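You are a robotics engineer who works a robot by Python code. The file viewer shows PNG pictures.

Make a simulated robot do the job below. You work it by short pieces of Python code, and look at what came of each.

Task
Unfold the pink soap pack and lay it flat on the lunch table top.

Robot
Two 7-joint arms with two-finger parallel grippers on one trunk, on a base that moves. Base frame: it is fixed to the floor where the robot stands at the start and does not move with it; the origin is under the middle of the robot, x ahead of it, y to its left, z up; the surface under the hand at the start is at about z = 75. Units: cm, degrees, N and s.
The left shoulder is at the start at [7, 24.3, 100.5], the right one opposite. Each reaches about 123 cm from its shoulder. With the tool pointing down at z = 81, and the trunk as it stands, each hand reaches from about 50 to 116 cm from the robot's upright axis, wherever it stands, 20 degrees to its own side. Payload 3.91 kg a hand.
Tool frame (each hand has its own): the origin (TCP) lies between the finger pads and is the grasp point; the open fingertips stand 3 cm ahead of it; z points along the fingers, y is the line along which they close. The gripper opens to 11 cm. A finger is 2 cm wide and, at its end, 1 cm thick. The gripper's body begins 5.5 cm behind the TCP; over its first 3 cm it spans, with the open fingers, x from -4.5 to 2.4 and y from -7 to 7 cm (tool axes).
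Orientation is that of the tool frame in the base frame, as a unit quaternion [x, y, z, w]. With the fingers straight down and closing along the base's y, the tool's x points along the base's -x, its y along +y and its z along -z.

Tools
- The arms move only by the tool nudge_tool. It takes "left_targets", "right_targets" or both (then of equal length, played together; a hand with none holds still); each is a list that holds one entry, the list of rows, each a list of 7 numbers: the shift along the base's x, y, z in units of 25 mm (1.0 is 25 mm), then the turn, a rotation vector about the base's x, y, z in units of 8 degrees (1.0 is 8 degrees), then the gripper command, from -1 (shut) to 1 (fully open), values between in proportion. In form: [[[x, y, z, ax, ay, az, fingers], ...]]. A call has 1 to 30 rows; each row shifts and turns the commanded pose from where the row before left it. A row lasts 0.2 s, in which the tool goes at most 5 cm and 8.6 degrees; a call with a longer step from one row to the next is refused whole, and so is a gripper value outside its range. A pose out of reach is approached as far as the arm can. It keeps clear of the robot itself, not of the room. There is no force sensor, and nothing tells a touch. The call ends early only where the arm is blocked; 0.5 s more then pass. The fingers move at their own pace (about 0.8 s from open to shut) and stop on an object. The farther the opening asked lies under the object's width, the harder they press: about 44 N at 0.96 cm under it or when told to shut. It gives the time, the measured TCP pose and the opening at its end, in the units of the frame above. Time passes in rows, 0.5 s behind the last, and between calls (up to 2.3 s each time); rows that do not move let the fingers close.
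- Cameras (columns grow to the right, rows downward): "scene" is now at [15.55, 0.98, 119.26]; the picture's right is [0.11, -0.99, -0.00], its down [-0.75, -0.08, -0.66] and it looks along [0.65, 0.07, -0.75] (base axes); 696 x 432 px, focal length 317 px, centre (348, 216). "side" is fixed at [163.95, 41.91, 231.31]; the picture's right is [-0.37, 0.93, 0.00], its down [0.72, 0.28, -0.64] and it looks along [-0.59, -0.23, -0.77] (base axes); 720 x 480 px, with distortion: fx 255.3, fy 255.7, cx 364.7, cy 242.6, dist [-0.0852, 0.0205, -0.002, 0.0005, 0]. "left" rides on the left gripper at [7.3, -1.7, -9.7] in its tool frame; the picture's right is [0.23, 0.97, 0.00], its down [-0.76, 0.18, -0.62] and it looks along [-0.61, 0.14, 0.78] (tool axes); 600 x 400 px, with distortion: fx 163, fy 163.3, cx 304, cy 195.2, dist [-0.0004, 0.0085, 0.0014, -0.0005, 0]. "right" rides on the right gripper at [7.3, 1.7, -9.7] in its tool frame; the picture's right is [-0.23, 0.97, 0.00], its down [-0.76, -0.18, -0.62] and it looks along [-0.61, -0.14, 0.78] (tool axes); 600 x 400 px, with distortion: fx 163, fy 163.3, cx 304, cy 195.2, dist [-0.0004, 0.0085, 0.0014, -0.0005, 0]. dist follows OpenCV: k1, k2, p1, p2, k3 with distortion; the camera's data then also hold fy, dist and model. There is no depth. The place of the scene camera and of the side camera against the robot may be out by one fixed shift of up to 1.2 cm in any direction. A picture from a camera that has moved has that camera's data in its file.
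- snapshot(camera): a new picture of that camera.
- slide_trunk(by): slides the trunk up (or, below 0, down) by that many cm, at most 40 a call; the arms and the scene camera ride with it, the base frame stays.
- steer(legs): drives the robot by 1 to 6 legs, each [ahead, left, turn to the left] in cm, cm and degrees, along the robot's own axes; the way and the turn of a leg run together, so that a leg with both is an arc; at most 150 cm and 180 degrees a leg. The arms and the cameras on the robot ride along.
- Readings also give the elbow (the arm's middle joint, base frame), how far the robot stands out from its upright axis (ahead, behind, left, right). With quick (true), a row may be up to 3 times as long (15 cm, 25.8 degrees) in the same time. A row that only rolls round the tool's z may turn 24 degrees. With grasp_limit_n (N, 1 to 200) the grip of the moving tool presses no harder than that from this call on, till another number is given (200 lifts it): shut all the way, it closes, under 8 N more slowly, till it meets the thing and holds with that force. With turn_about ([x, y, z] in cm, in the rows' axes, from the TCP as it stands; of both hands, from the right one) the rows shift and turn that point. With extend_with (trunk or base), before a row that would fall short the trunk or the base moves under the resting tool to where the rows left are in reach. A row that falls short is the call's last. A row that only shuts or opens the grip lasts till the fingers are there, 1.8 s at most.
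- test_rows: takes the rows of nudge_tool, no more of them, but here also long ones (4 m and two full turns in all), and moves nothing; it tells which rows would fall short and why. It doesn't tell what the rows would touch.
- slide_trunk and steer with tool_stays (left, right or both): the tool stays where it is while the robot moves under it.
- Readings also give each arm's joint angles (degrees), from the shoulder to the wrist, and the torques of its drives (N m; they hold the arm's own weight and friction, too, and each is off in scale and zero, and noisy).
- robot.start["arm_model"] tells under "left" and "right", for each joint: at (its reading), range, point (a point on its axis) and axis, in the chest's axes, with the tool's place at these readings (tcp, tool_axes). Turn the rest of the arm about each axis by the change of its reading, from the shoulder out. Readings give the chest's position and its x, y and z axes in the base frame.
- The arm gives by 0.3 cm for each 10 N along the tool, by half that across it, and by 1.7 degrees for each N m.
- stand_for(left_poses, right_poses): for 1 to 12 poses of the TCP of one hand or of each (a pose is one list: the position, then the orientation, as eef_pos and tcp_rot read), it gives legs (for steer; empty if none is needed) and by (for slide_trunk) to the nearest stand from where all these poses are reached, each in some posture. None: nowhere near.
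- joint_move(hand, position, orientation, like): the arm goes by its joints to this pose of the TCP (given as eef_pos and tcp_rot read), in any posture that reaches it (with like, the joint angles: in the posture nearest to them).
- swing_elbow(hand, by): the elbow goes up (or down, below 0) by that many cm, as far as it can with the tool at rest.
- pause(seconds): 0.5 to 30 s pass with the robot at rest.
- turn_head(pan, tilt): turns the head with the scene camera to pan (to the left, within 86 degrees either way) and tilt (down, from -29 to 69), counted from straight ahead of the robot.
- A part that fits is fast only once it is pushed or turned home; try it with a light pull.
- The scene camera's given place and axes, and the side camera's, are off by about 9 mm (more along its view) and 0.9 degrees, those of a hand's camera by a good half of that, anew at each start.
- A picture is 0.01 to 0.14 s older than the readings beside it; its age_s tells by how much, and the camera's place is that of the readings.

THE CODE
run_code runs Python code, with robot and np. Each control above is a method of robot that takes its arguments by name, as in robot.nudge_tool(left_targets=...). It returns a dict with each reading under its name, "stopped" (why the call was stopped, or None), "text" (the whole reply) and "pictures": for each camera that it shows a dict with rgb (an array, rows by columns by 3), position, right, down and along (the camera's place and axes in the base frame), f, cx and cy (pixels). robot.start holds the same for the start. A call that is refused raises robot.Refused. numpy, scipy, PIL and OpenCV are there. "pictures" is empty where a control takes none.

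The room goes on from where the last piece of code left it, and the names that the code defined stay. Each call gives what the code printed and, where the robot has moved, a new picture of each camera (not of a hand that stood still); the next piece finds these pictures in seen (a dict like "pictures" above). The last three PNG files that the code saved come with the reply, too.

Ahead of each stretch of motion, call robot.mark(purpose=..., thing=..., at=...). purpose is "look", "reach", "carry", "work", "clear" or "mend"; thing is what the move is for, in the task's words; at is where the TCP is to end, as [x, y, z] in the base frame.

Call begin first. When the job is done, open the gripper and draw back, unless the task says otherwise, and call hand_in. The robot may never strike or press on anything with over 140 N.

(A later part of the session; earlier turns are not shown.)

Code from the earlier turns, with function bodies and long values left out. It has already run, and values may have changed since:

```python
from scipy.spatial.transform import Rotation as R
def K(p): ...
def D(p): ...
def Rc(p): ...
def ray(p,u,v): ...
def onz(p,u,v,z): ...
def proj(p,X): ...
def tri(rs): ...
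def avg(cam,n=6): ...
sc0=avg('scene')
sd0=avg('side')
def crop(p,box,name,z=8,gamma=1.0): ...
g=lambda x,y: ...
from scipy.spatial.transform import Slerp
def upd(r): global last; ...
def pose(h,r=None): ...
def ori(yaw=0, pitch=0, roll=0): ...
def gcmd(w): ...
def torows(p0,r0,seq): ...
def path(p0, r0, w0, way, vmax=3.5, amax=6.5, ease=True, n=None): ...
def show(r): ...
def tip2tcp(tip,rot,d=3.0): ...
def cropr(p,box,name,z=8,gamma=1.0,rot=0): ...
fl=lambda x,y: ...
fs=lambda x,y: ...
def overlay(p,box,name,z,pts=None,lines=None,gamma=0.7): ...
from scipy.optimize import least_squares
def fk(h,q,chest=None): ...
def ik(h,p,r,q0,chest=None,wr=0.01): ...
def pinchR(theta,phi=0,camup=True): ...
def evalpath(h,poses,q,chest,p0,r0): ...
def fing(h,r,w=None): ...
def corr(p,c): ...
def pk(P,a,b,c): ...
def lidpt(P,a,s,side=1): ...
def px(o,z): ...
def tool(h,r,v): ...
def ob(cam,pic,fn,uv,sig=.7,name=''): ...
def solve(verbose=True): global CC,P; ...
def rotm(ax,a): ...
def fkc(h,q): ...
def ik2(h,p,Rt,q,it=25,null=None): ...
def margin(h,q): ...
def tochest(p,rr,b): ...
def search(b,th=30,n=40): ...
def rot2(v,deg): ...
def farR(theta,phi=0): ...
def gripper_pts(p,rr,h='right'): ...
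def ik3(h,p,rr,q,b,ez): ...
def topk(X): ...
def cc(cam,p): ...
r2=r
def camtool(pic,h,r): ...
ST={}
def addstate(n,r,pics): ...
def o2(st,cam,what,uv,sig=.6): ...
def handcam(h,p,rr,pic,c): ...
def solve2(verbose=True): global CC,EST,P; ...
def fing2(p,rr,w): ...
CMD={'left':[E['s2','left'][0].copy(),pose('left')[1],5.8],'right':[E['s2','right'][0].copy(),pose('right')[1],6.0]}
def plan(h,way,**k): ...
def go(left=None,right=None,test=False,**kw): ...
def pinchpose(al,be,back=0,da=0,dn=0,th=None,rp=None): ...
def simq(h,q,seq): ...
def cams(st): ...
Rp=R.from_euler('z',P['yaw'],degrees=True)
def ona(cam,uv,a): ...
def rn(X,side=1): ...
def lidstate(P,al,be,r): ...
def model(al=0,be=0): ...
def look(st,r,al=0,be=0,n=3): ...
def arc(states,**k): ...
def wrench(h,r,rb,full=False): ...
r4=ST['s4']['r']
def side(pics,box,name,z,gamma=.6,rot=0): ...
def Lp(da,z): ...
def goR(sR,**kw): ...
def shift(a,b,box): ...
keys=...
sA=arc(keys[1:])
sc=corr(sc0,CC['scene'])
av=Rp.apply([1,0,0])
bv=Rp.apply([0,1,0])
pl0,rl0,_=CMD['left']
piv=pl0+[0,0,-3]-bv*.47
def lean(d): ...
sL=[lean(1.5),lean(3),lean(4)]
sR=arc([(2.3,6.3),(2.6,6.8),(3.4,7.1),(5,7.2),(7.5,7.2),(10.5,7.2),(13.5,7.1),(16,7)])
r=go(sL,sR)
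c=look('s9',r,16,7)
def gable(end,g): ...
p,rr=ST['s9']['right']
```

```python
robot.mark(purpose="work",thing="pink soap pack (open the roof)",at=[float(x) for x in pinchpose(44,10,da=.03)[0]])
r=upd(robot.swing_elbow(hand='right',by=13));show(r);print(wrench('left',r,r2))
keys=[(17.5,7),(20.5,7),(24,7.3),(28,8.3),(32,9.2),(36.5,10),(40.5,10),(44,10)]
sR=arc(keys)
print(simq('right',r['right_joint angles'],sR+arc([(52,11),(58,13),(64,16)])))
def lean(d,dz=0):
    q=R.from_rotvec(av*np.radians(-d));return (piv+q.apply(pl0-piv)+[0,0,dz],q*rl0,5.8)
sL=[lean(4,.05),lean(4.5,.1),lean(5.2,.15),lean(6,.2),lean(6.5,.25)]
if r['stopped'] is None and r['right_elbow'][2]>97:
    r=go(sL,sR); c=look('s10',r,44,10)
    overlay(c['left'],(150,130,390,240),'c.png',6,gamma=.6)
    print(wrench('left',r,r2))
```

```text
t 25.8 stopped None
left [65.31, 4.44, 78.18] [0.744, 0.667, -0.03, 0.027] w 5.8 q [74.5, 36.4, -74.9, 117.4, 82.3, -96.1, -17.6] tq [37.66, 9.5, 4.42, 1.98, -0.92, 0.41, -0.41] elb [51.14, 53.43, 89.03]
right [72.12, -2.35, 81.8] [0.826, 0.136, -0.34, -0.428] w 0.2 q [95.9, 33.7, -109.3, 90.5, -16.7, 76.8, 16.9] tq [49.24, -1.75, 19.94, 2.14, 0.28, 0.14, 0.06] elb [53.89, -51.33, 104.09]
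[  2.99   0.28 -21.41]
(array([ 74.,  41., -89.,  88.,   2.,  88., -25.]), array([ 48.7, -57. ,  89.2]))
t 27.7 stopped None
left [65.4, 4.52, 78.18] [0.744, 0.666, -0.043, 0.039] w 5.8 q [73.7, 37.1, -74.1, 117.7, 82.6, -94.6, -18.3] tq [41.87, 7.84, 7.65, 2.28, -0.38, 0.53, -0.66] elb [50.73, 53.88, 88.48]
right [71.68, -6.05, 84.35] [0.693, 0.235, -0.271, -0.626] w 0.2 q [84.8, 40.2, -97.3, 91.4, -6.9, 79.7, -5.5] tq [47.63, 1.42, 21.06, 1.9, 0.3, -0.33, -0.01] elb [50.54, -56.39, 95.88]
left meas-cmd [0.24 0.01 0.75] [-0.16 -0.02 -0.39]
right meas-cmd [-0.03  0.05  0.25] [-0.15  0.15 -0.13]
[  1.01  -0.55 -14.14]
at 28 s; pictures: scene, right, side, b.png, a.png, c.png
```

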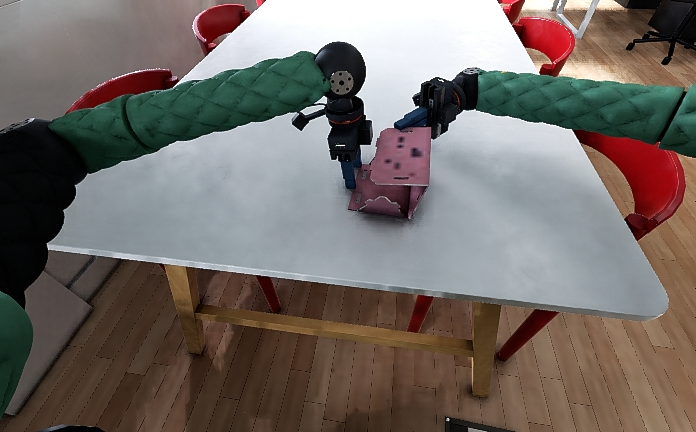

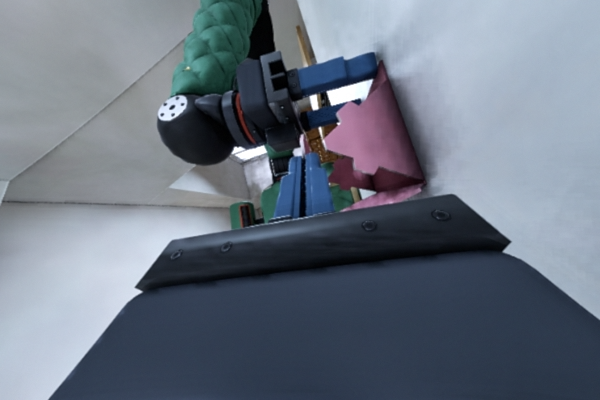

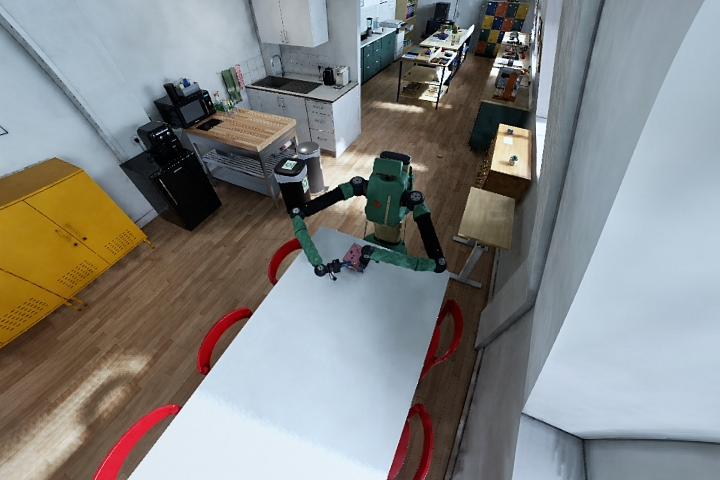

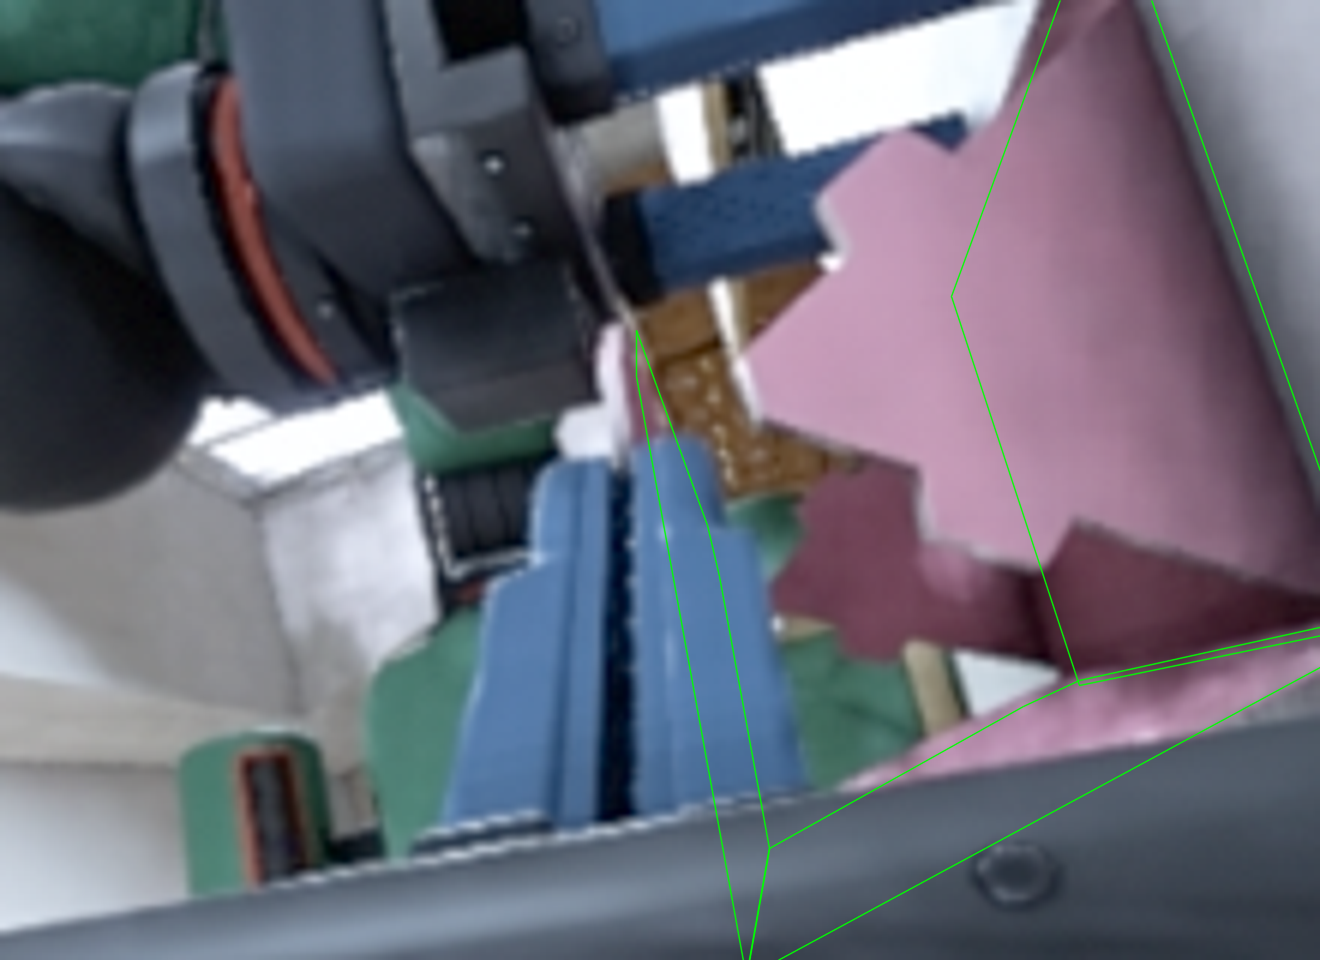

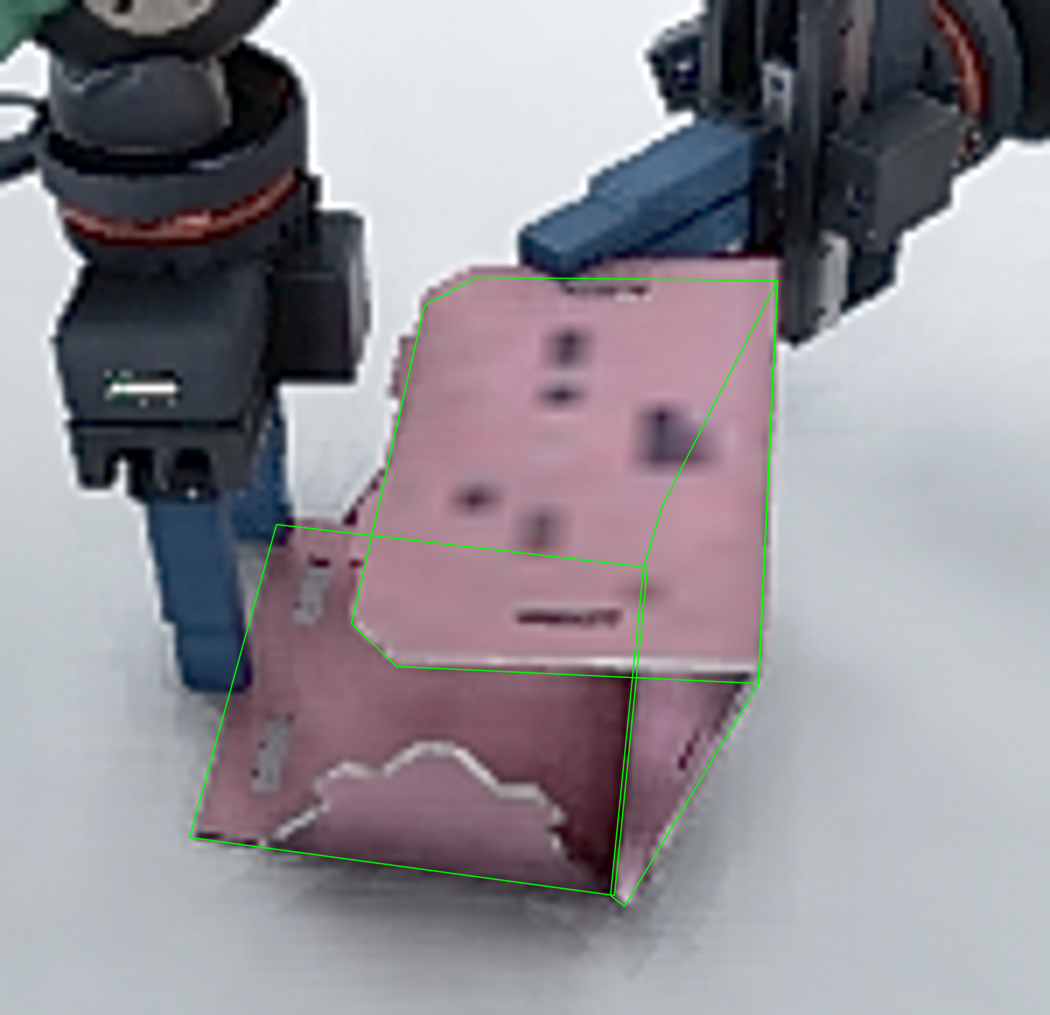

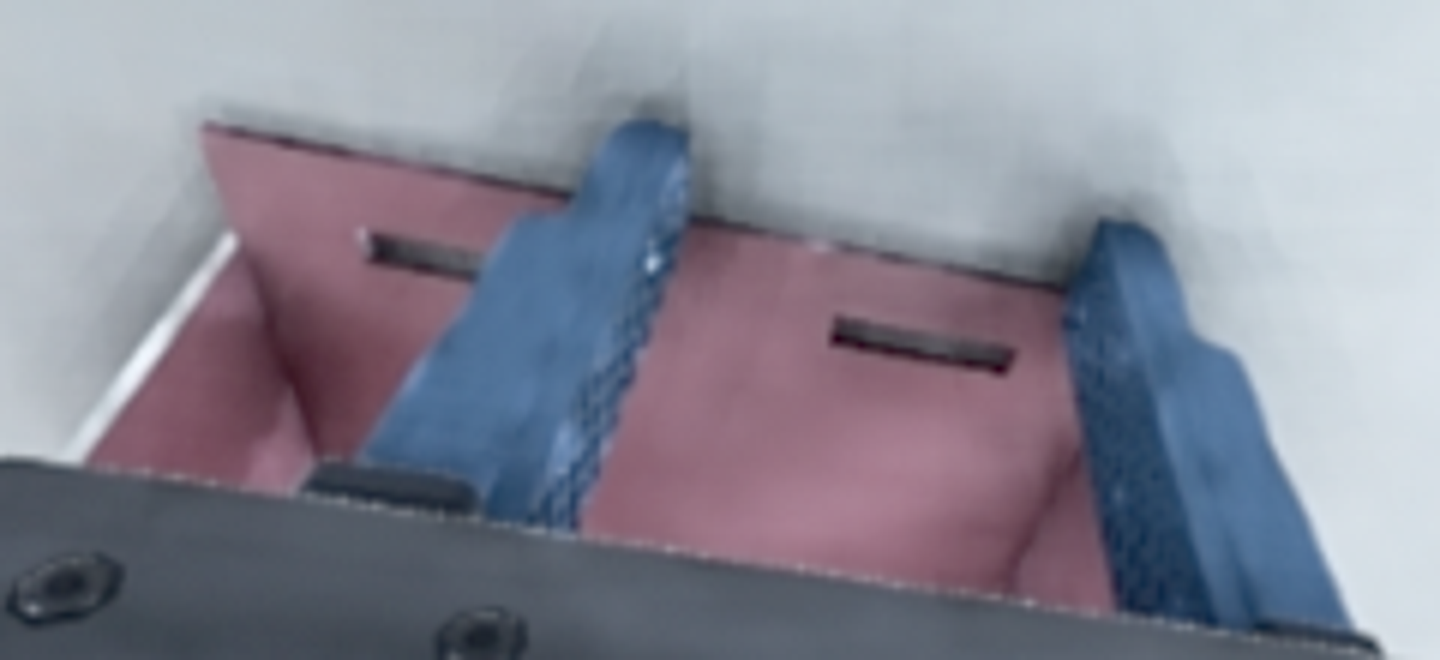

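```python
r10=r
sR=arc([(46.5,10),(50.5,10),(55,10.3),(59,10.8),(62.5,11.4),(65,11.8),(66,12)])
sR+=[(*pinchpose(66,12,da=.03,dn=dn),w) for dn,w in[(0,1.5),(.5,3.0),(1.2,4.5),(1.8,5.0)]]
robot.mark(purpose="work",thing="pink soap pack (open the roof)",at=[float(x) for x in sR[-1][0]])
r=go(None,sR)
def look(st,r,al=0,be=0,gn=20,gf=20,n=3,box=(320,80,520,250),z=6):
    pics={h:avg(h,n) for h in('left','right','scene')};addstate(st,r,pics);c=cams(st)
    ls=model(al,be)+[gable('N',gn),gable('F',gf)]
    overlay(c['right'],(150,0,500,260),'b.png',4,lines=ls)
    overlay(c['scene'],box,'a.png',z,lines=ls,gamma=.6)
    return c
c=look('s11',r,66,12);print(wrench('left',r,r2))
```

```text
t 30.9 stopped None
left [65.4, 4.53, 78.17] [0.744, 0.666, -0.042, 0.04] w 5.8 q [73.7, 37.1, -74.1, 117.7, 82.6, -94.6, -18.3] tq [42.21, 8.71, 7.55, 3.32, -0.39, 0.62, -0.72] elb [50.73, 53.88, 88.48]
right [71.34, -10.24, 86.39] [-0.552, -0.3, 0.204, 0.751] w 4.98 q [76.5, 42.9, -88.8, 90.9, 2.2, 86.8, -22.4] tq [47.48, 3.94, 23.08, 4.05, 1.13, -0.08, 0.15] elb [47.99, -58.31, 90.79]
left meas-cmd [0.24 0.02 0.74] [-0.17 -0.18 -0.38]
right meas-cmd [0.06 0.   0.25] [0.   0.34 0.24]
[  0.84  -0.77 -13.52]
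at 31 s; pictures: scene, right, side, b.png, a.png
```

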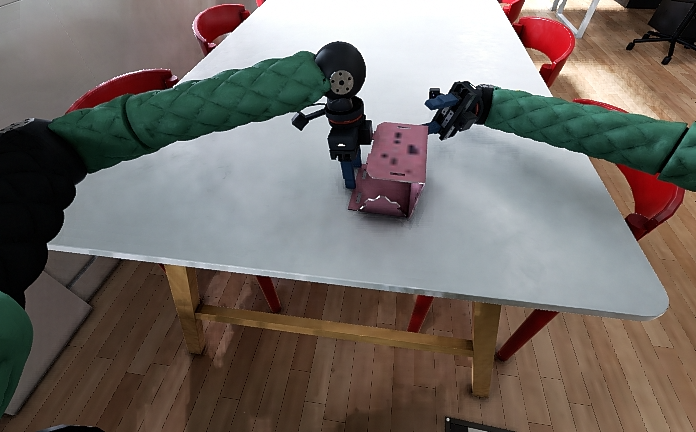

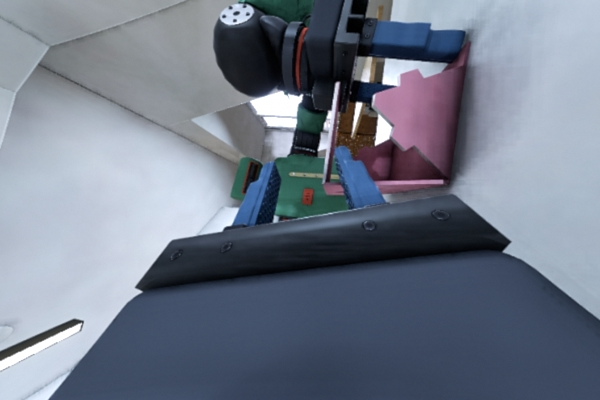

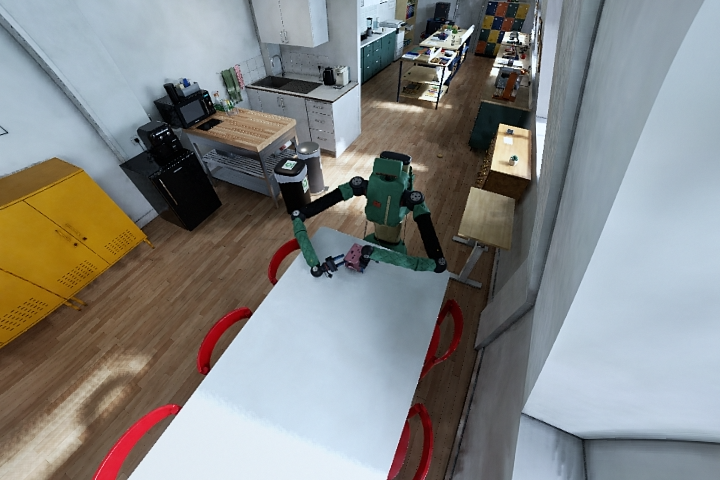

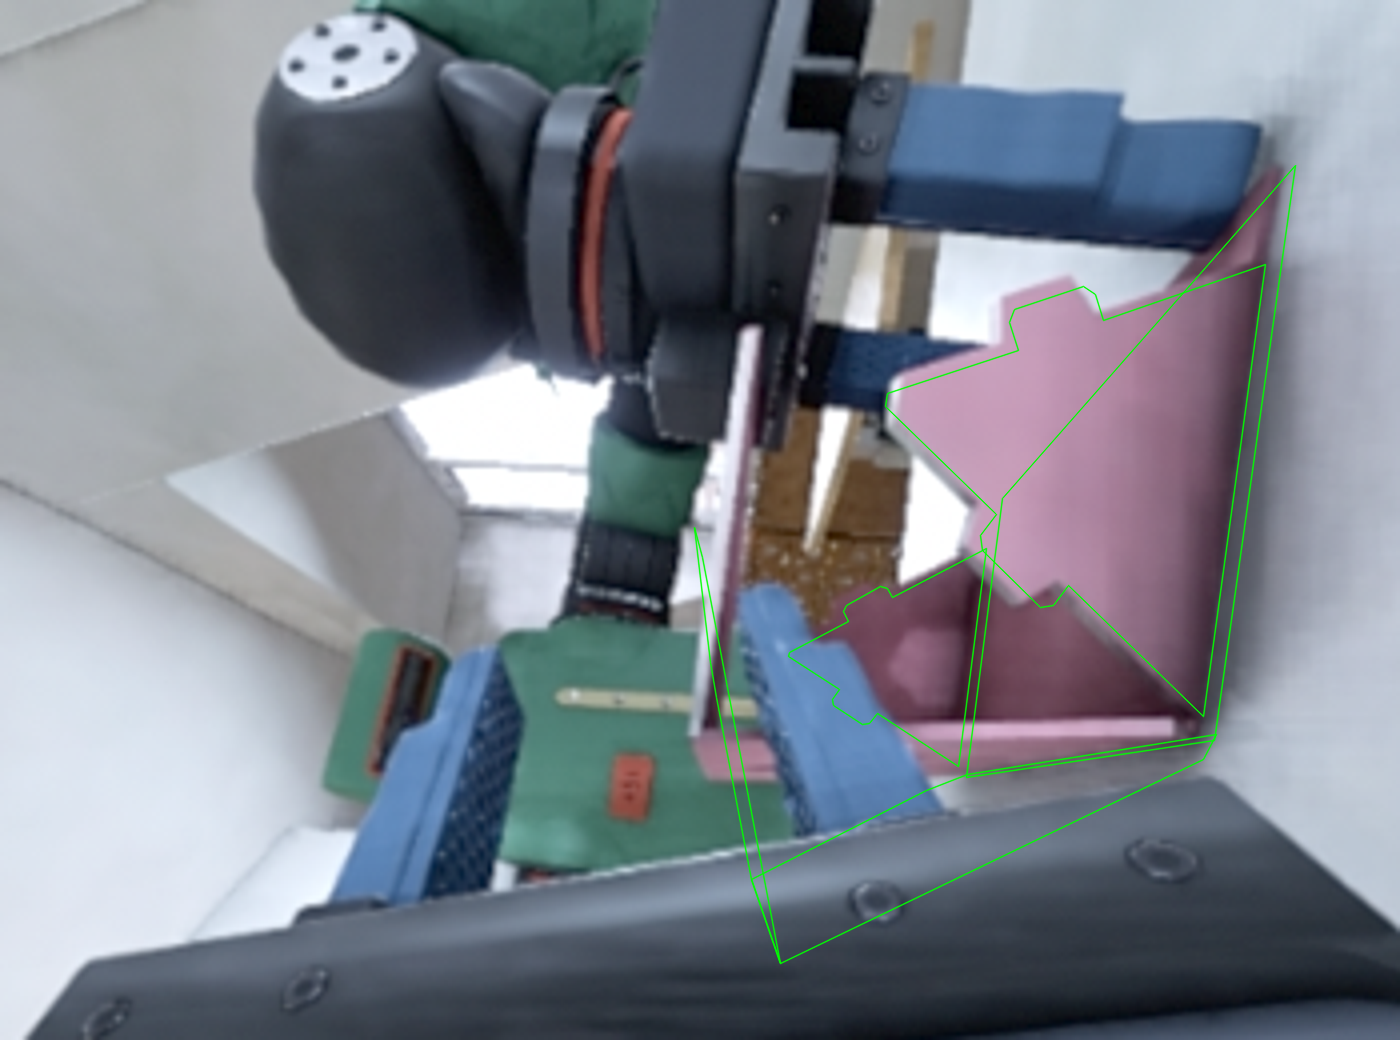

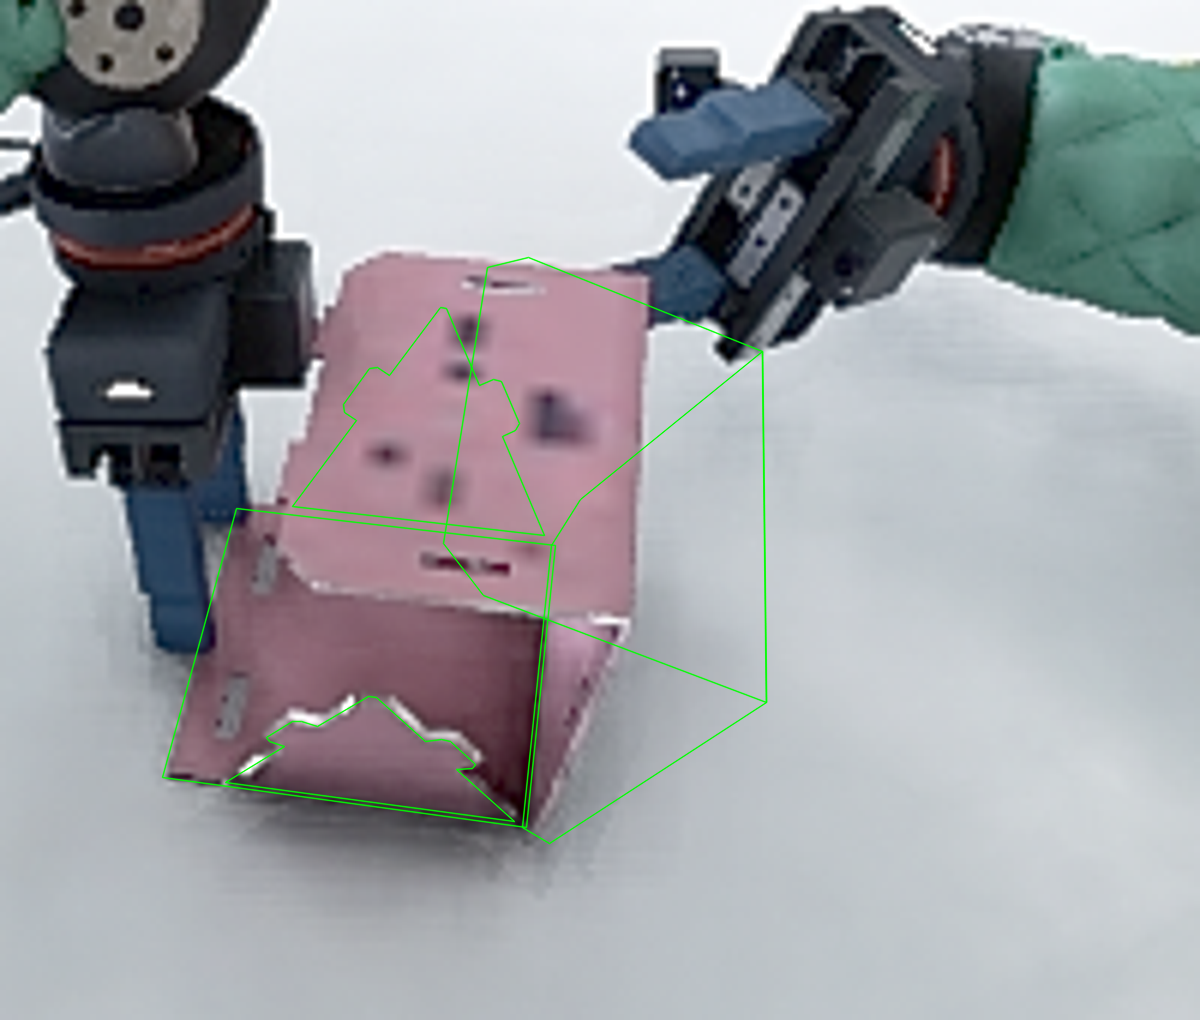

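```python
r11=r
def lidP(al,be,a,r_,n=0):
    bc,rd,d=lidstate(P,al,be,r_);return pk(P,a,*(bc+n*np.array([-d[1],d[0]])))
fS=px((320,80),6);fR=px((150,0),4);L_=P['L'];oh=P['oh']
ob_=[(c['right'],fR(697,735),L_+oh,0),(c['right'],fR(747,335),L_+oh,8.45),(c['scene'],fS(628,622),-oh,0),(c['scene'],fS(650,275),L_+oh,0),(c['scene'],fS(312,585),-oh,8.45)]
s=least_squares(lambda x:np.concatenate([proj(cm,lidP(x[0],x[1],a,r_))[0]-uv for cm,uv,a,r_ in ob_]),[40,20]);print(s.x,s.fun.round(1))
al0,be0=s.x
p,rr=ST['s11']['right'];print('lower finger',[topk(p+rr.apply([x,2.5,3])).round(2) for x in(-1,1)],lidstate(P,al0,be0,10.1))
p,rr=ST['s11']['left'];print('left block',[topk(p+rr.apply([-4.5,y,-5.5])).round(2) for y in(-2,2)])
overlay(c['right'],(280,50,480,230),'b.png',6,lines=model(al0,be0)+fing2(*ST['s11']['right'],5))
```

```text
[38.89559966 24.86199526] [ 6.   1.1  0.1  0.1 -1.6  2.4 -1.7  2.9 -0.7 -0.4]
lower finger [array([14.1 , -4.77,  9.45]), array([15.43, -3.35,  9.9 ])] (array([ 3.73448282, 10.48794078]), array([-6.34159599,  9.79322093]), array([0.99763157, 0.06878414]))
left block [array([7.52, 3.58, 9.17]), array([11.52,  3.55,  9.19])]
at 31 s; pictures: b.png
```

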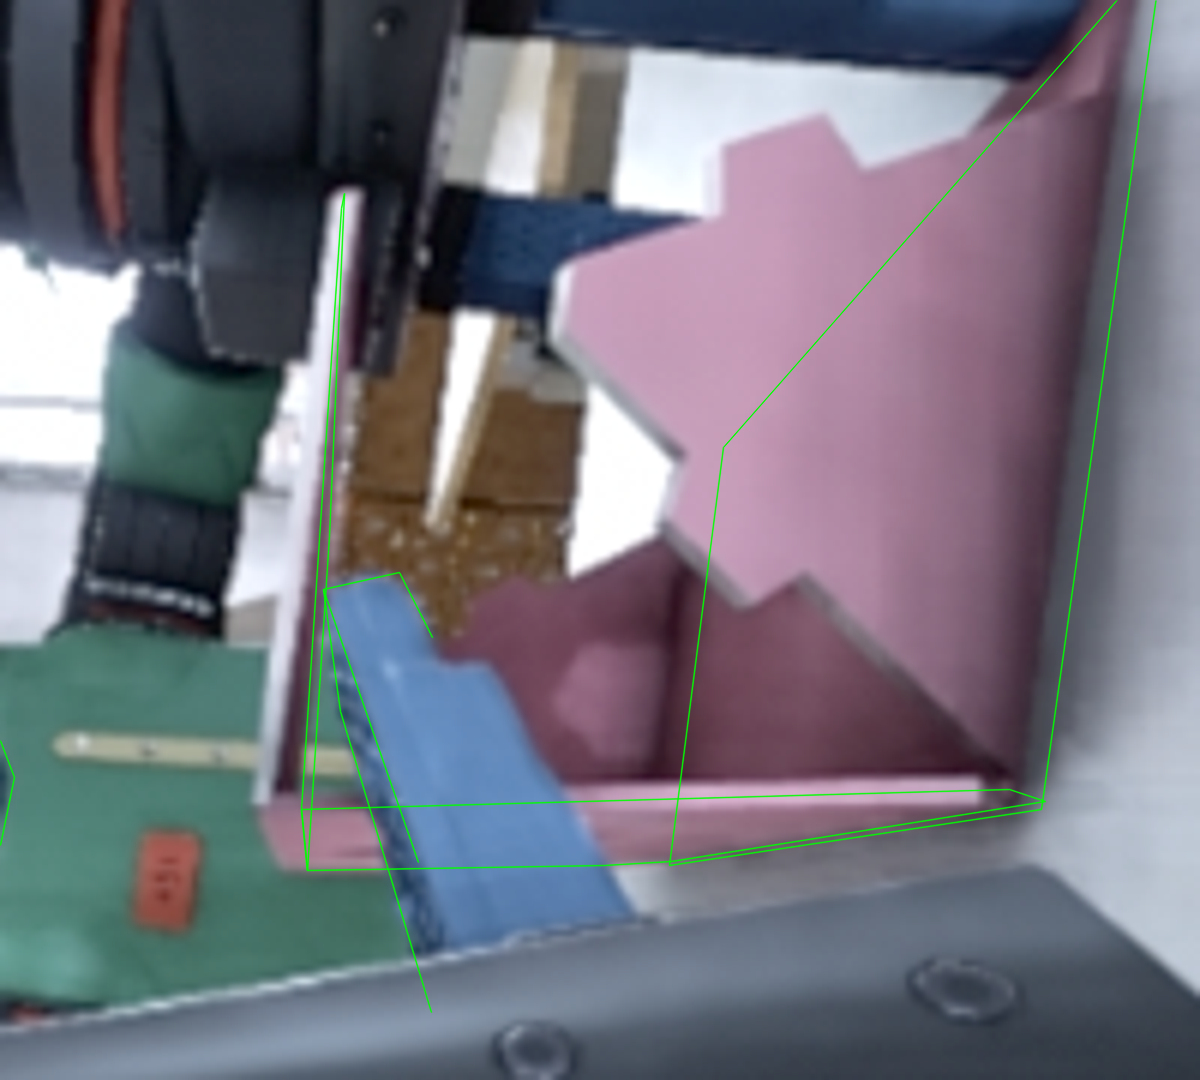

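```python
def hand_cloud(w,h='right'):
    parts={}
    for s,nm in((1,'f+'),(-1,'f-')):
        pts_=[]
        for z in np.r_[np.arange(3,-5.6,-.25)]:
            t=1.0 if z>1.3 else min(1.5+(1.3-z)*.08,2)
            for x in np.linspace(-1,1,5):
                for y in np.linspace(0,t,4): pts_.append([x,s*(w/2+y),z])
        parts[nm]=np.array(pts_)
    def box(x0,x1,y0,y1,z0,z1,st=.6):
        g=np.array(np.meshgrid(*[np.linspace(a,b,max(2,int(abs(b-a)/st)+1)) for a,b in((x0,x1),(y0,y1),(z0,z1))])).reshape(3,-1).T
        return g[(np.isclose(g,[x0,y0,z0])|np.isclose(g,[x1,y1,z1])).any(1)]
    hw=max(5.4,w/2+1.8);s=1 if h=='right' else -1
    parts['body']=np.r_[box(-2.4,2.4,-hw,hw,-11.5,-5.5),box(-4.5,-2.4,-2.2,2.2,-11,-5.5),box(-3.3,3.3,-3.3,3.3,-15.5,-11.5)]
    parts['cam']=box(5.8,9.8,s*1.7-2,s*1.7+2,-12.8,-8.6)
    u=np.random.default_rng(1).normal(size=(300,3));parts['ball']=u/np.linalg.norm(u,axis=1)[:,None]*4.1+[0,0,-19]
    return parts
from scipy.spatial import cKDTree
def panel_cloud(al,be,gn=20,gf=20,st=.3):
    out={};L,oh=P['L'],P['oh'];h=np.array([-(P['W']-.12),.12]);_,rd,d=lidstate(P,al,be,0)
    A,Rr=np.meshgrid(np.arange(-oh,L+oh+.01,st),np.arange(0,10.01,st));A=A.ravel();Rr=Rr.ravel();m=(np.maximum(-A,A-L)<=np.maximum(0,9.85-Rr)*1.08)
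    A,Rr=A[m],Rr[m];dw=(h-rd)/np.linalg.norm(h-rd)
    out['lid']=np.c_[A,rd[0]+Rr*d[0],rd[1]+Rr*d[1]];out['wall']=np.c_[A,rd[0]+Rr*dw[0],rd[1]+Rr*dw[1]]
    B,Hh=np.meshgrid(np.arange(-4.7,4.71,st),np.arange(0,8.1,st));B=B.ravel();Hh=Hh.ravel();m=np.abs(B)<=(8.25-Hh)*.577+.85*((Hh>3.9)&(Hh<5.9));B,Hh=B[m],Hh[m]
    out['gN']=np.c_[-Hh*np.sin(np.radians(gn)),B,.12+Hh*np.cos(np.radians(gn))];out['gF']=np.c_[L+Hh*np.sin(np.radians(gf)),B,.12+Hh*np.cos(np.radians(gf))]
    return out
def topkN(X): return Rp.inv().apply(np.array(X)-[P['x0'],P['y0'],P['zt']])
def clear(p,rr,w,pan,other=None,h='right',thr=1.5):
    o={}
    T={k:cKDTree(v) for k,v in pan.items()}
    if other is not None:T['other']=cKDTree(topkN(np.concatenate([other[0]+other[1].apply(v) for v in hand_cloud(other[2],'left' if h=='right' else 'right').values()])))
    for nm,v in hand_cloud(w,h).items():
        X=topkN(p+rr.apply(v))
        if X[:,2].min()<thr:o[nm+'/table']=round(float(X[:,2].min()),1)
        for k,t in T.items():
            d=t.query(X)[0].min()
            if d<(thr if k!='other' else 3):o[nm+'/'+k]=round(float(d),1)
    return o
def frame(z,y):
    z=np.array(z,float);z/=np.linalg.norm(z);y=np.array(y,float);y-=z*(y@z);y/=np.linalg.norm(y);return R.from_matrix(np.array([np.cross(y,z),y,z]).T)
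def forkpose(al,be,r_,Rk,w,ain,gap=0):
    # Rk in pack frame; inner finger's tip centre ain cm inside the far edge
    _,rd,d=lidstate(P,al,be,0);d3=np.array([0,*d]);nin=np.array([0,d[1],-d[0]]);rd3=np.array([0,*rd])
    X=Rk.apply(hand_cloud(w)['f+']);tipc=Rk.apply([0,w/2,3]);t=np.array([P['L']+P['oh']-ain-tipc[0],0,0])
    Y=X+t;m=Y[:,0]<=P['L']+P['oh'];n=Y[m]@nin;k=n<n.min()+.03
    t=t+nin*(rd3@nin+.12+gap-n.min())+d3*(rd3@d3+r_-(Y[m][k]@d3).mean())
    return pk(P,*t),Rp*Rk
K0=Rp.inv()*CMD['right'][1];print(K0.as_matrix().T.round(2))
K1=frame([-.76,.63,-.08],[0,.05,-1]);K4=frame([-.56,.30,-.77],[.47,.88,0]);sl=Slerp([0,1],R.concatenate([K1,K4]))
print(np.degrees((K4*K1.inv()).magnitude()))
KF=[(39,25,4.6,0,5.5,2.0,.1),(45,30,5,.1,5.8,2.2,0),(55,37,5.4,.26,6,2.3,0),(68,43,5.7,.44,6,2.4,0),(84,48,6,.64,6,2.4,0),(102,51,6,.84,6,2.5,0),(118,54,6,1,6,2.6,0),(120,68,6,1,6,2.8,0),(120,85,6,1,6,3,0),(120,100,6.2,1,6,3.2,0),(120,112,6.5,1,6,3.3,0),(120,120,6.6,1,6,3.3,0)]
Lh=(ST['s11']['left'][0],ST['s11']['left'][1],5.8);way=[]
for al,be,r_,u,w,ain,gap in KF:
    p,rr=forkpose(al,be,r_,sl(u),w,ain,gap);way.append((p,rr,w))
    print(al,be,p.round(1),'wristz',round((p-rr.apply([0,0,19]))[2],1),clear(p,rr,w,panel_cloud(al,be),Lh))
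sR=plan('right',way,vmax=1.8,amax=6.5);print(len(sR))
for k in(6,12,18,24,len(sR)):print(simq('right',r['right_joint angles'],sR[:k]))
```

```text
[[ 0.67  0.71  0.23]
 [ 0.    0.31 -0.95]
 [-0.74  0.64  0.21]]
102.1899822710021
39 25 [70.1 -4.1 87.6] wristz 89.1 {'f+/lid': 0.2, 'f+/gF': 0.9, 'f+/other': 2.7, 'f-/other': 2.8}
45 30 [69.6 -5.  88.7] wristz 91.3 {'f+/lid': 0.2}
55 37 [68.8 -7.4 89.8] wristz 94.4 {'f+/lid': 0.1}
68 43 [ 67.9 -10.8  89.9] wristz 97.1 {'f+/lid': 0.2}
84 48 [ 67.1 -15.1  88.8] wristz 99.0 {'f+/lid': 0.1}
102 51 [ 66.3 -19.2  85.5] wristz 98.4 {'f+/lid': 0.2}
118 54 [ 65.8 -22.6  83.1] wristz 97.8 {'f+/lid': 0.1}
120 68 [ 65.4 -24.4  82.8] wristz 97.5 {'f+/lid': 0.2}
120 85 [ 65.1 -25.6  81.6] wristz 96.2 {'f+/lid': 0.1}
120 100 [ 64.8 -26.5  80.3] wristz 94.9 {'f+/lid': 0.2, 'f-/lid': 1.1}
120 112 [ 64.6 -27.1  79. ] wristz 93.7 {'f+/table': 1.2, 'f+/lid': 0.2, 'f-/table': 1.2, 'f-/lid': 1.5}
120 120 [ 64.6 -27.7  78.1] wristz 92.8 {'f+/table': 0.3, 'f+/lid': 0.2, 'f-/table': 0.3}
29
(array([ 84.,  39., -95.,  92.,  -8.,  82., -12.]), array([ 51.3, -55.2,  96.8]))
(array([ 85.,  41., -90.,  93., -22.,  94., -36.]), array([ 50.3, -56.7,  98. ]))
(array([ 84.,  47., -85.,  99., -41.,  99., -67.]), array([ 46.4, -61.4,  97.3]))
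(array([ 80.,  55., -82., 105., -55.,  96., -93.]), array([ 40.5, -66.6,  95.8]))
(array([ 77.,  58., -83., 106., -58.,  95., -98.]), array([ 37.8, -68.5,  94.5]))
at 31 s; pictures: none, as the robot has not moved
```

```python
KF[0]=(39,25,3.9,0.02,5.5,2.0,0);KF[1]=(45,30,4.5,.12,5.8,2.2,0);KF[2]=(55,37,5.2,.27,6,2.3,0)
way=[(*forkpose(al,be,r_,sl(u),w,ain,gap),w) for al,be,r_,u,w,ain,gap in KF]
sR=plan('right',way[:6],vmax=1.8,amax=6.5);print(len(sR))
robot.mark(purpose="work",thing="pink soap pack (fold wall and roof out flat)",at=[float(x) for x in sR[-1][0]])
r=go(None,sR)
c=look('s12',r,102,51,box=(320,70,580,260),z=5);print(wrench('left',r,r2))
```

```text
20
t 35.5 stopped None
left [65.4, 4.54, 78.18] [0.745, 0.664, -0.044, 0.041] w 5.8 q [73.4, 37.3, -74.2, 117.6, 82.4, -94.2, -18.7] tq [41.17, 8.78, 7.68, 2.65, -0.31, 0.59, -0.51] elb [50.7, 54.56, 88.6]
right [66.22, -19.37, 85.66] [0.365, 0.839, 0.044, -0.4] w 6.03 q [82.9, 50.2, -82.3, 103.2, -46.8, 97.6, -75.9] tq [45.04, 2.83, 22.89, 2.55, 1.13, 0.13, 0.24] elb [44.21, -63.34, 96.53]
left meas-cmd [0.24 0.03 0.75] [-0.41 -0.1  -0.63]
right meas-cmd [-0.09 -0.16  0.19] [ 0.21  0.16 -0.22]
[  0.69  -0.81 -14.56]
at 35 s; pictures: scene, right, side, b.png, a.png
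```

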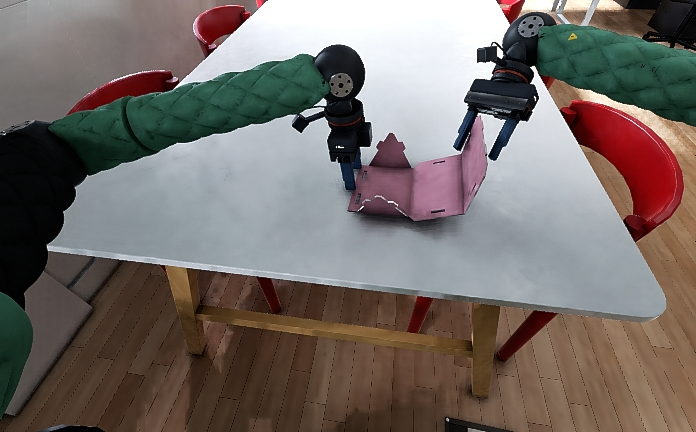

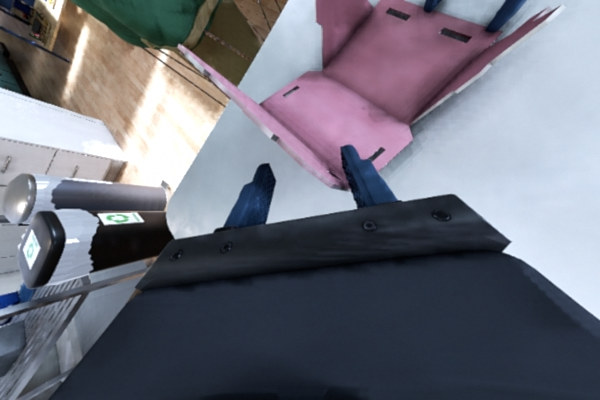

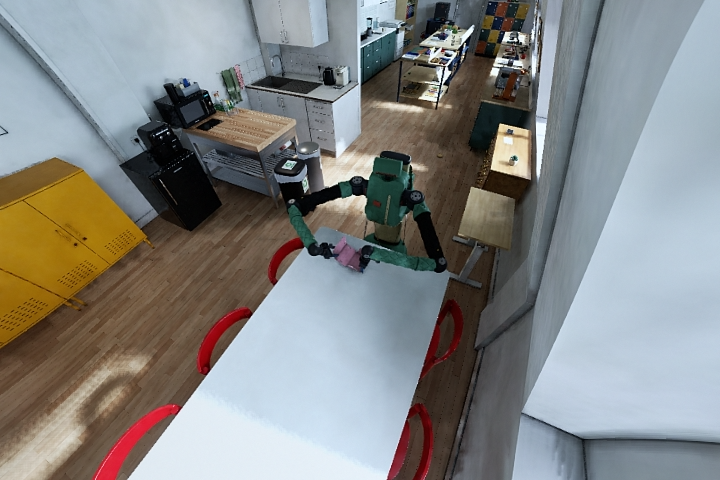

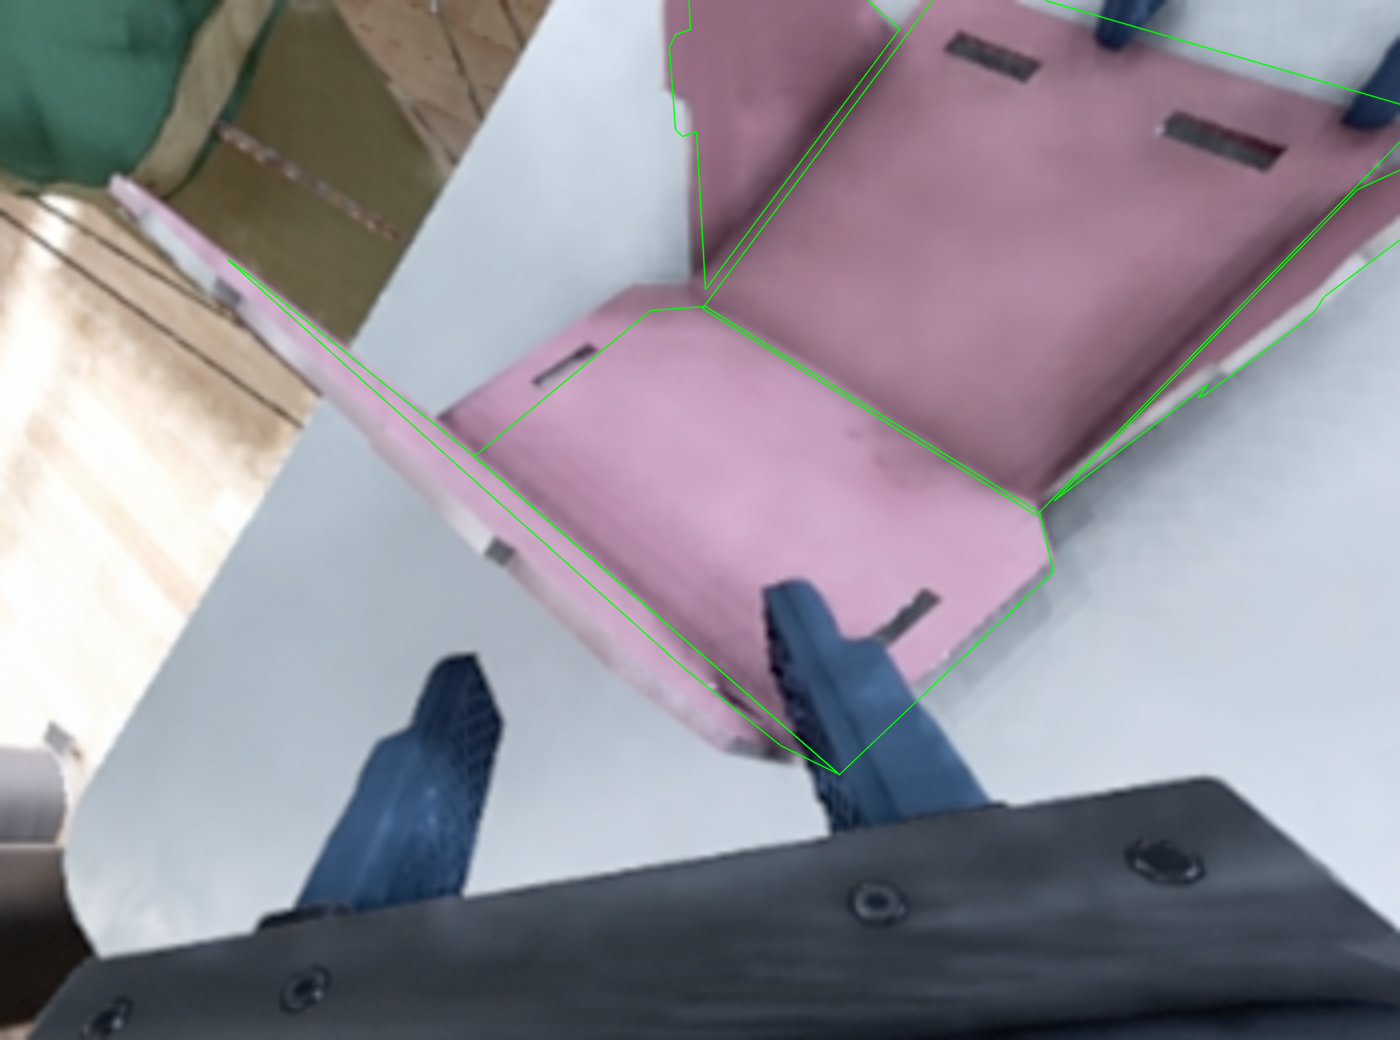

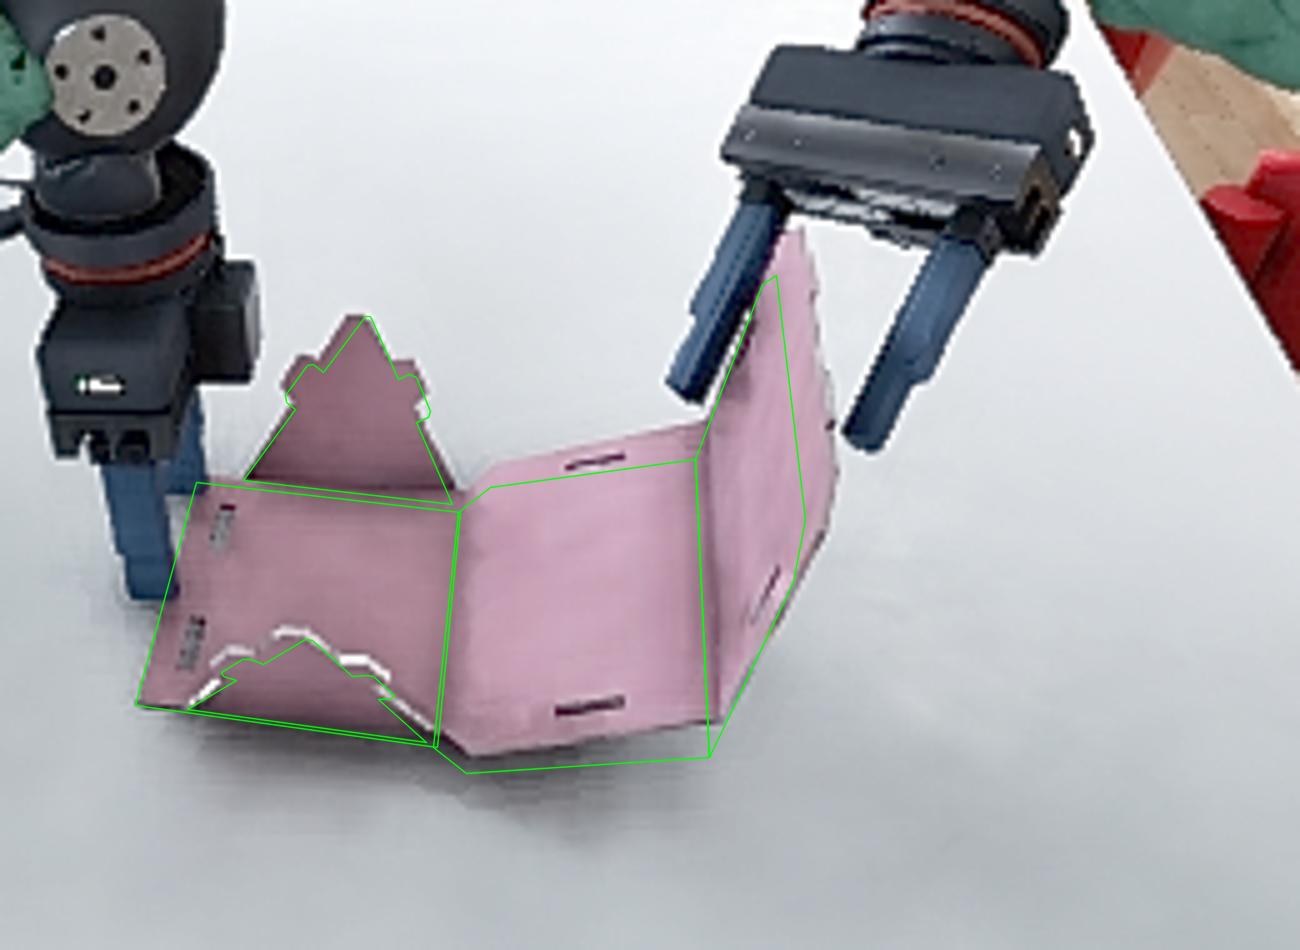

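```python
r12=r
KF2=[(112,60,6,.95,6,2.6,0),(119,70,6,1,6,2.8,0),(120,85,6.1,1,6,3,0),(120,100,6.4,1,6.2,3.2,0),(120,112,6.8,1,6.2,3.3,0),(120,120,7.0,1,6.2,3.3,-.05)]
way=[(*forkpose(al,be,r_,sl(u),w,ain,gap),w) for al,be,r_,u,w,ain,gap in KF2]
way[-1]=(way[-1][0]+[0,0,-.15],*way[-1][1:])
sR=plan('right',way,vmax=1.4,amax=6.5);sR+=[sR[-1]]*8;print(len(sR),sR[-1][0])
robot.mark(purpose="work",thing="pink soap pack (fold wall and roof out flat)",at=[float(x) for x in sR[-1][0]])
r=go(None,sR)
c=look('s13',r,120,120,box=(320,70,580,260),z=5);print(wrench('left',r,r2),wrench('right',r,r12))
```

```text
19 [ 64.4833996  -28.21386553  77.93624465]
t 39.3 stopped None
left [65.39, 4.51, 78.16] [0.744, 0.666, -0.046, 0.041] w 5.8 q [73.6, 37.2, -74.0, 117.5, 82.8, -94.4, -18.4] tq [43.13, 9.87, 8.48, 2.39, -0.48, 0.33, -0.59] elb [50.73, 54.07, 88.76]
right [64.55, -28.27, 78.15] [0.273, 0.899, 0.102, -0.325] w 6.2 q [77.8, 59.5, -81.8, 106.8, -57.5, 94.9, -97.6] tq [36.37, 8.19, 20.25, 2.34, -0.34, 0.3, 0.37] elb [36.97, -69.1, 94.28]
left meas-cmd [ 0.23 -0.    0.73] [-0.56  0.08 -0.4 ]
right meas-cmd [ 0.07 -0.06  0.21] [0.44 0.1  0.13]
[  1.18   0.84 -12.04] [ -0.87  -2.   -10.19]
at 39 s; pictures: scene, right, side, b.png, a.png
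```

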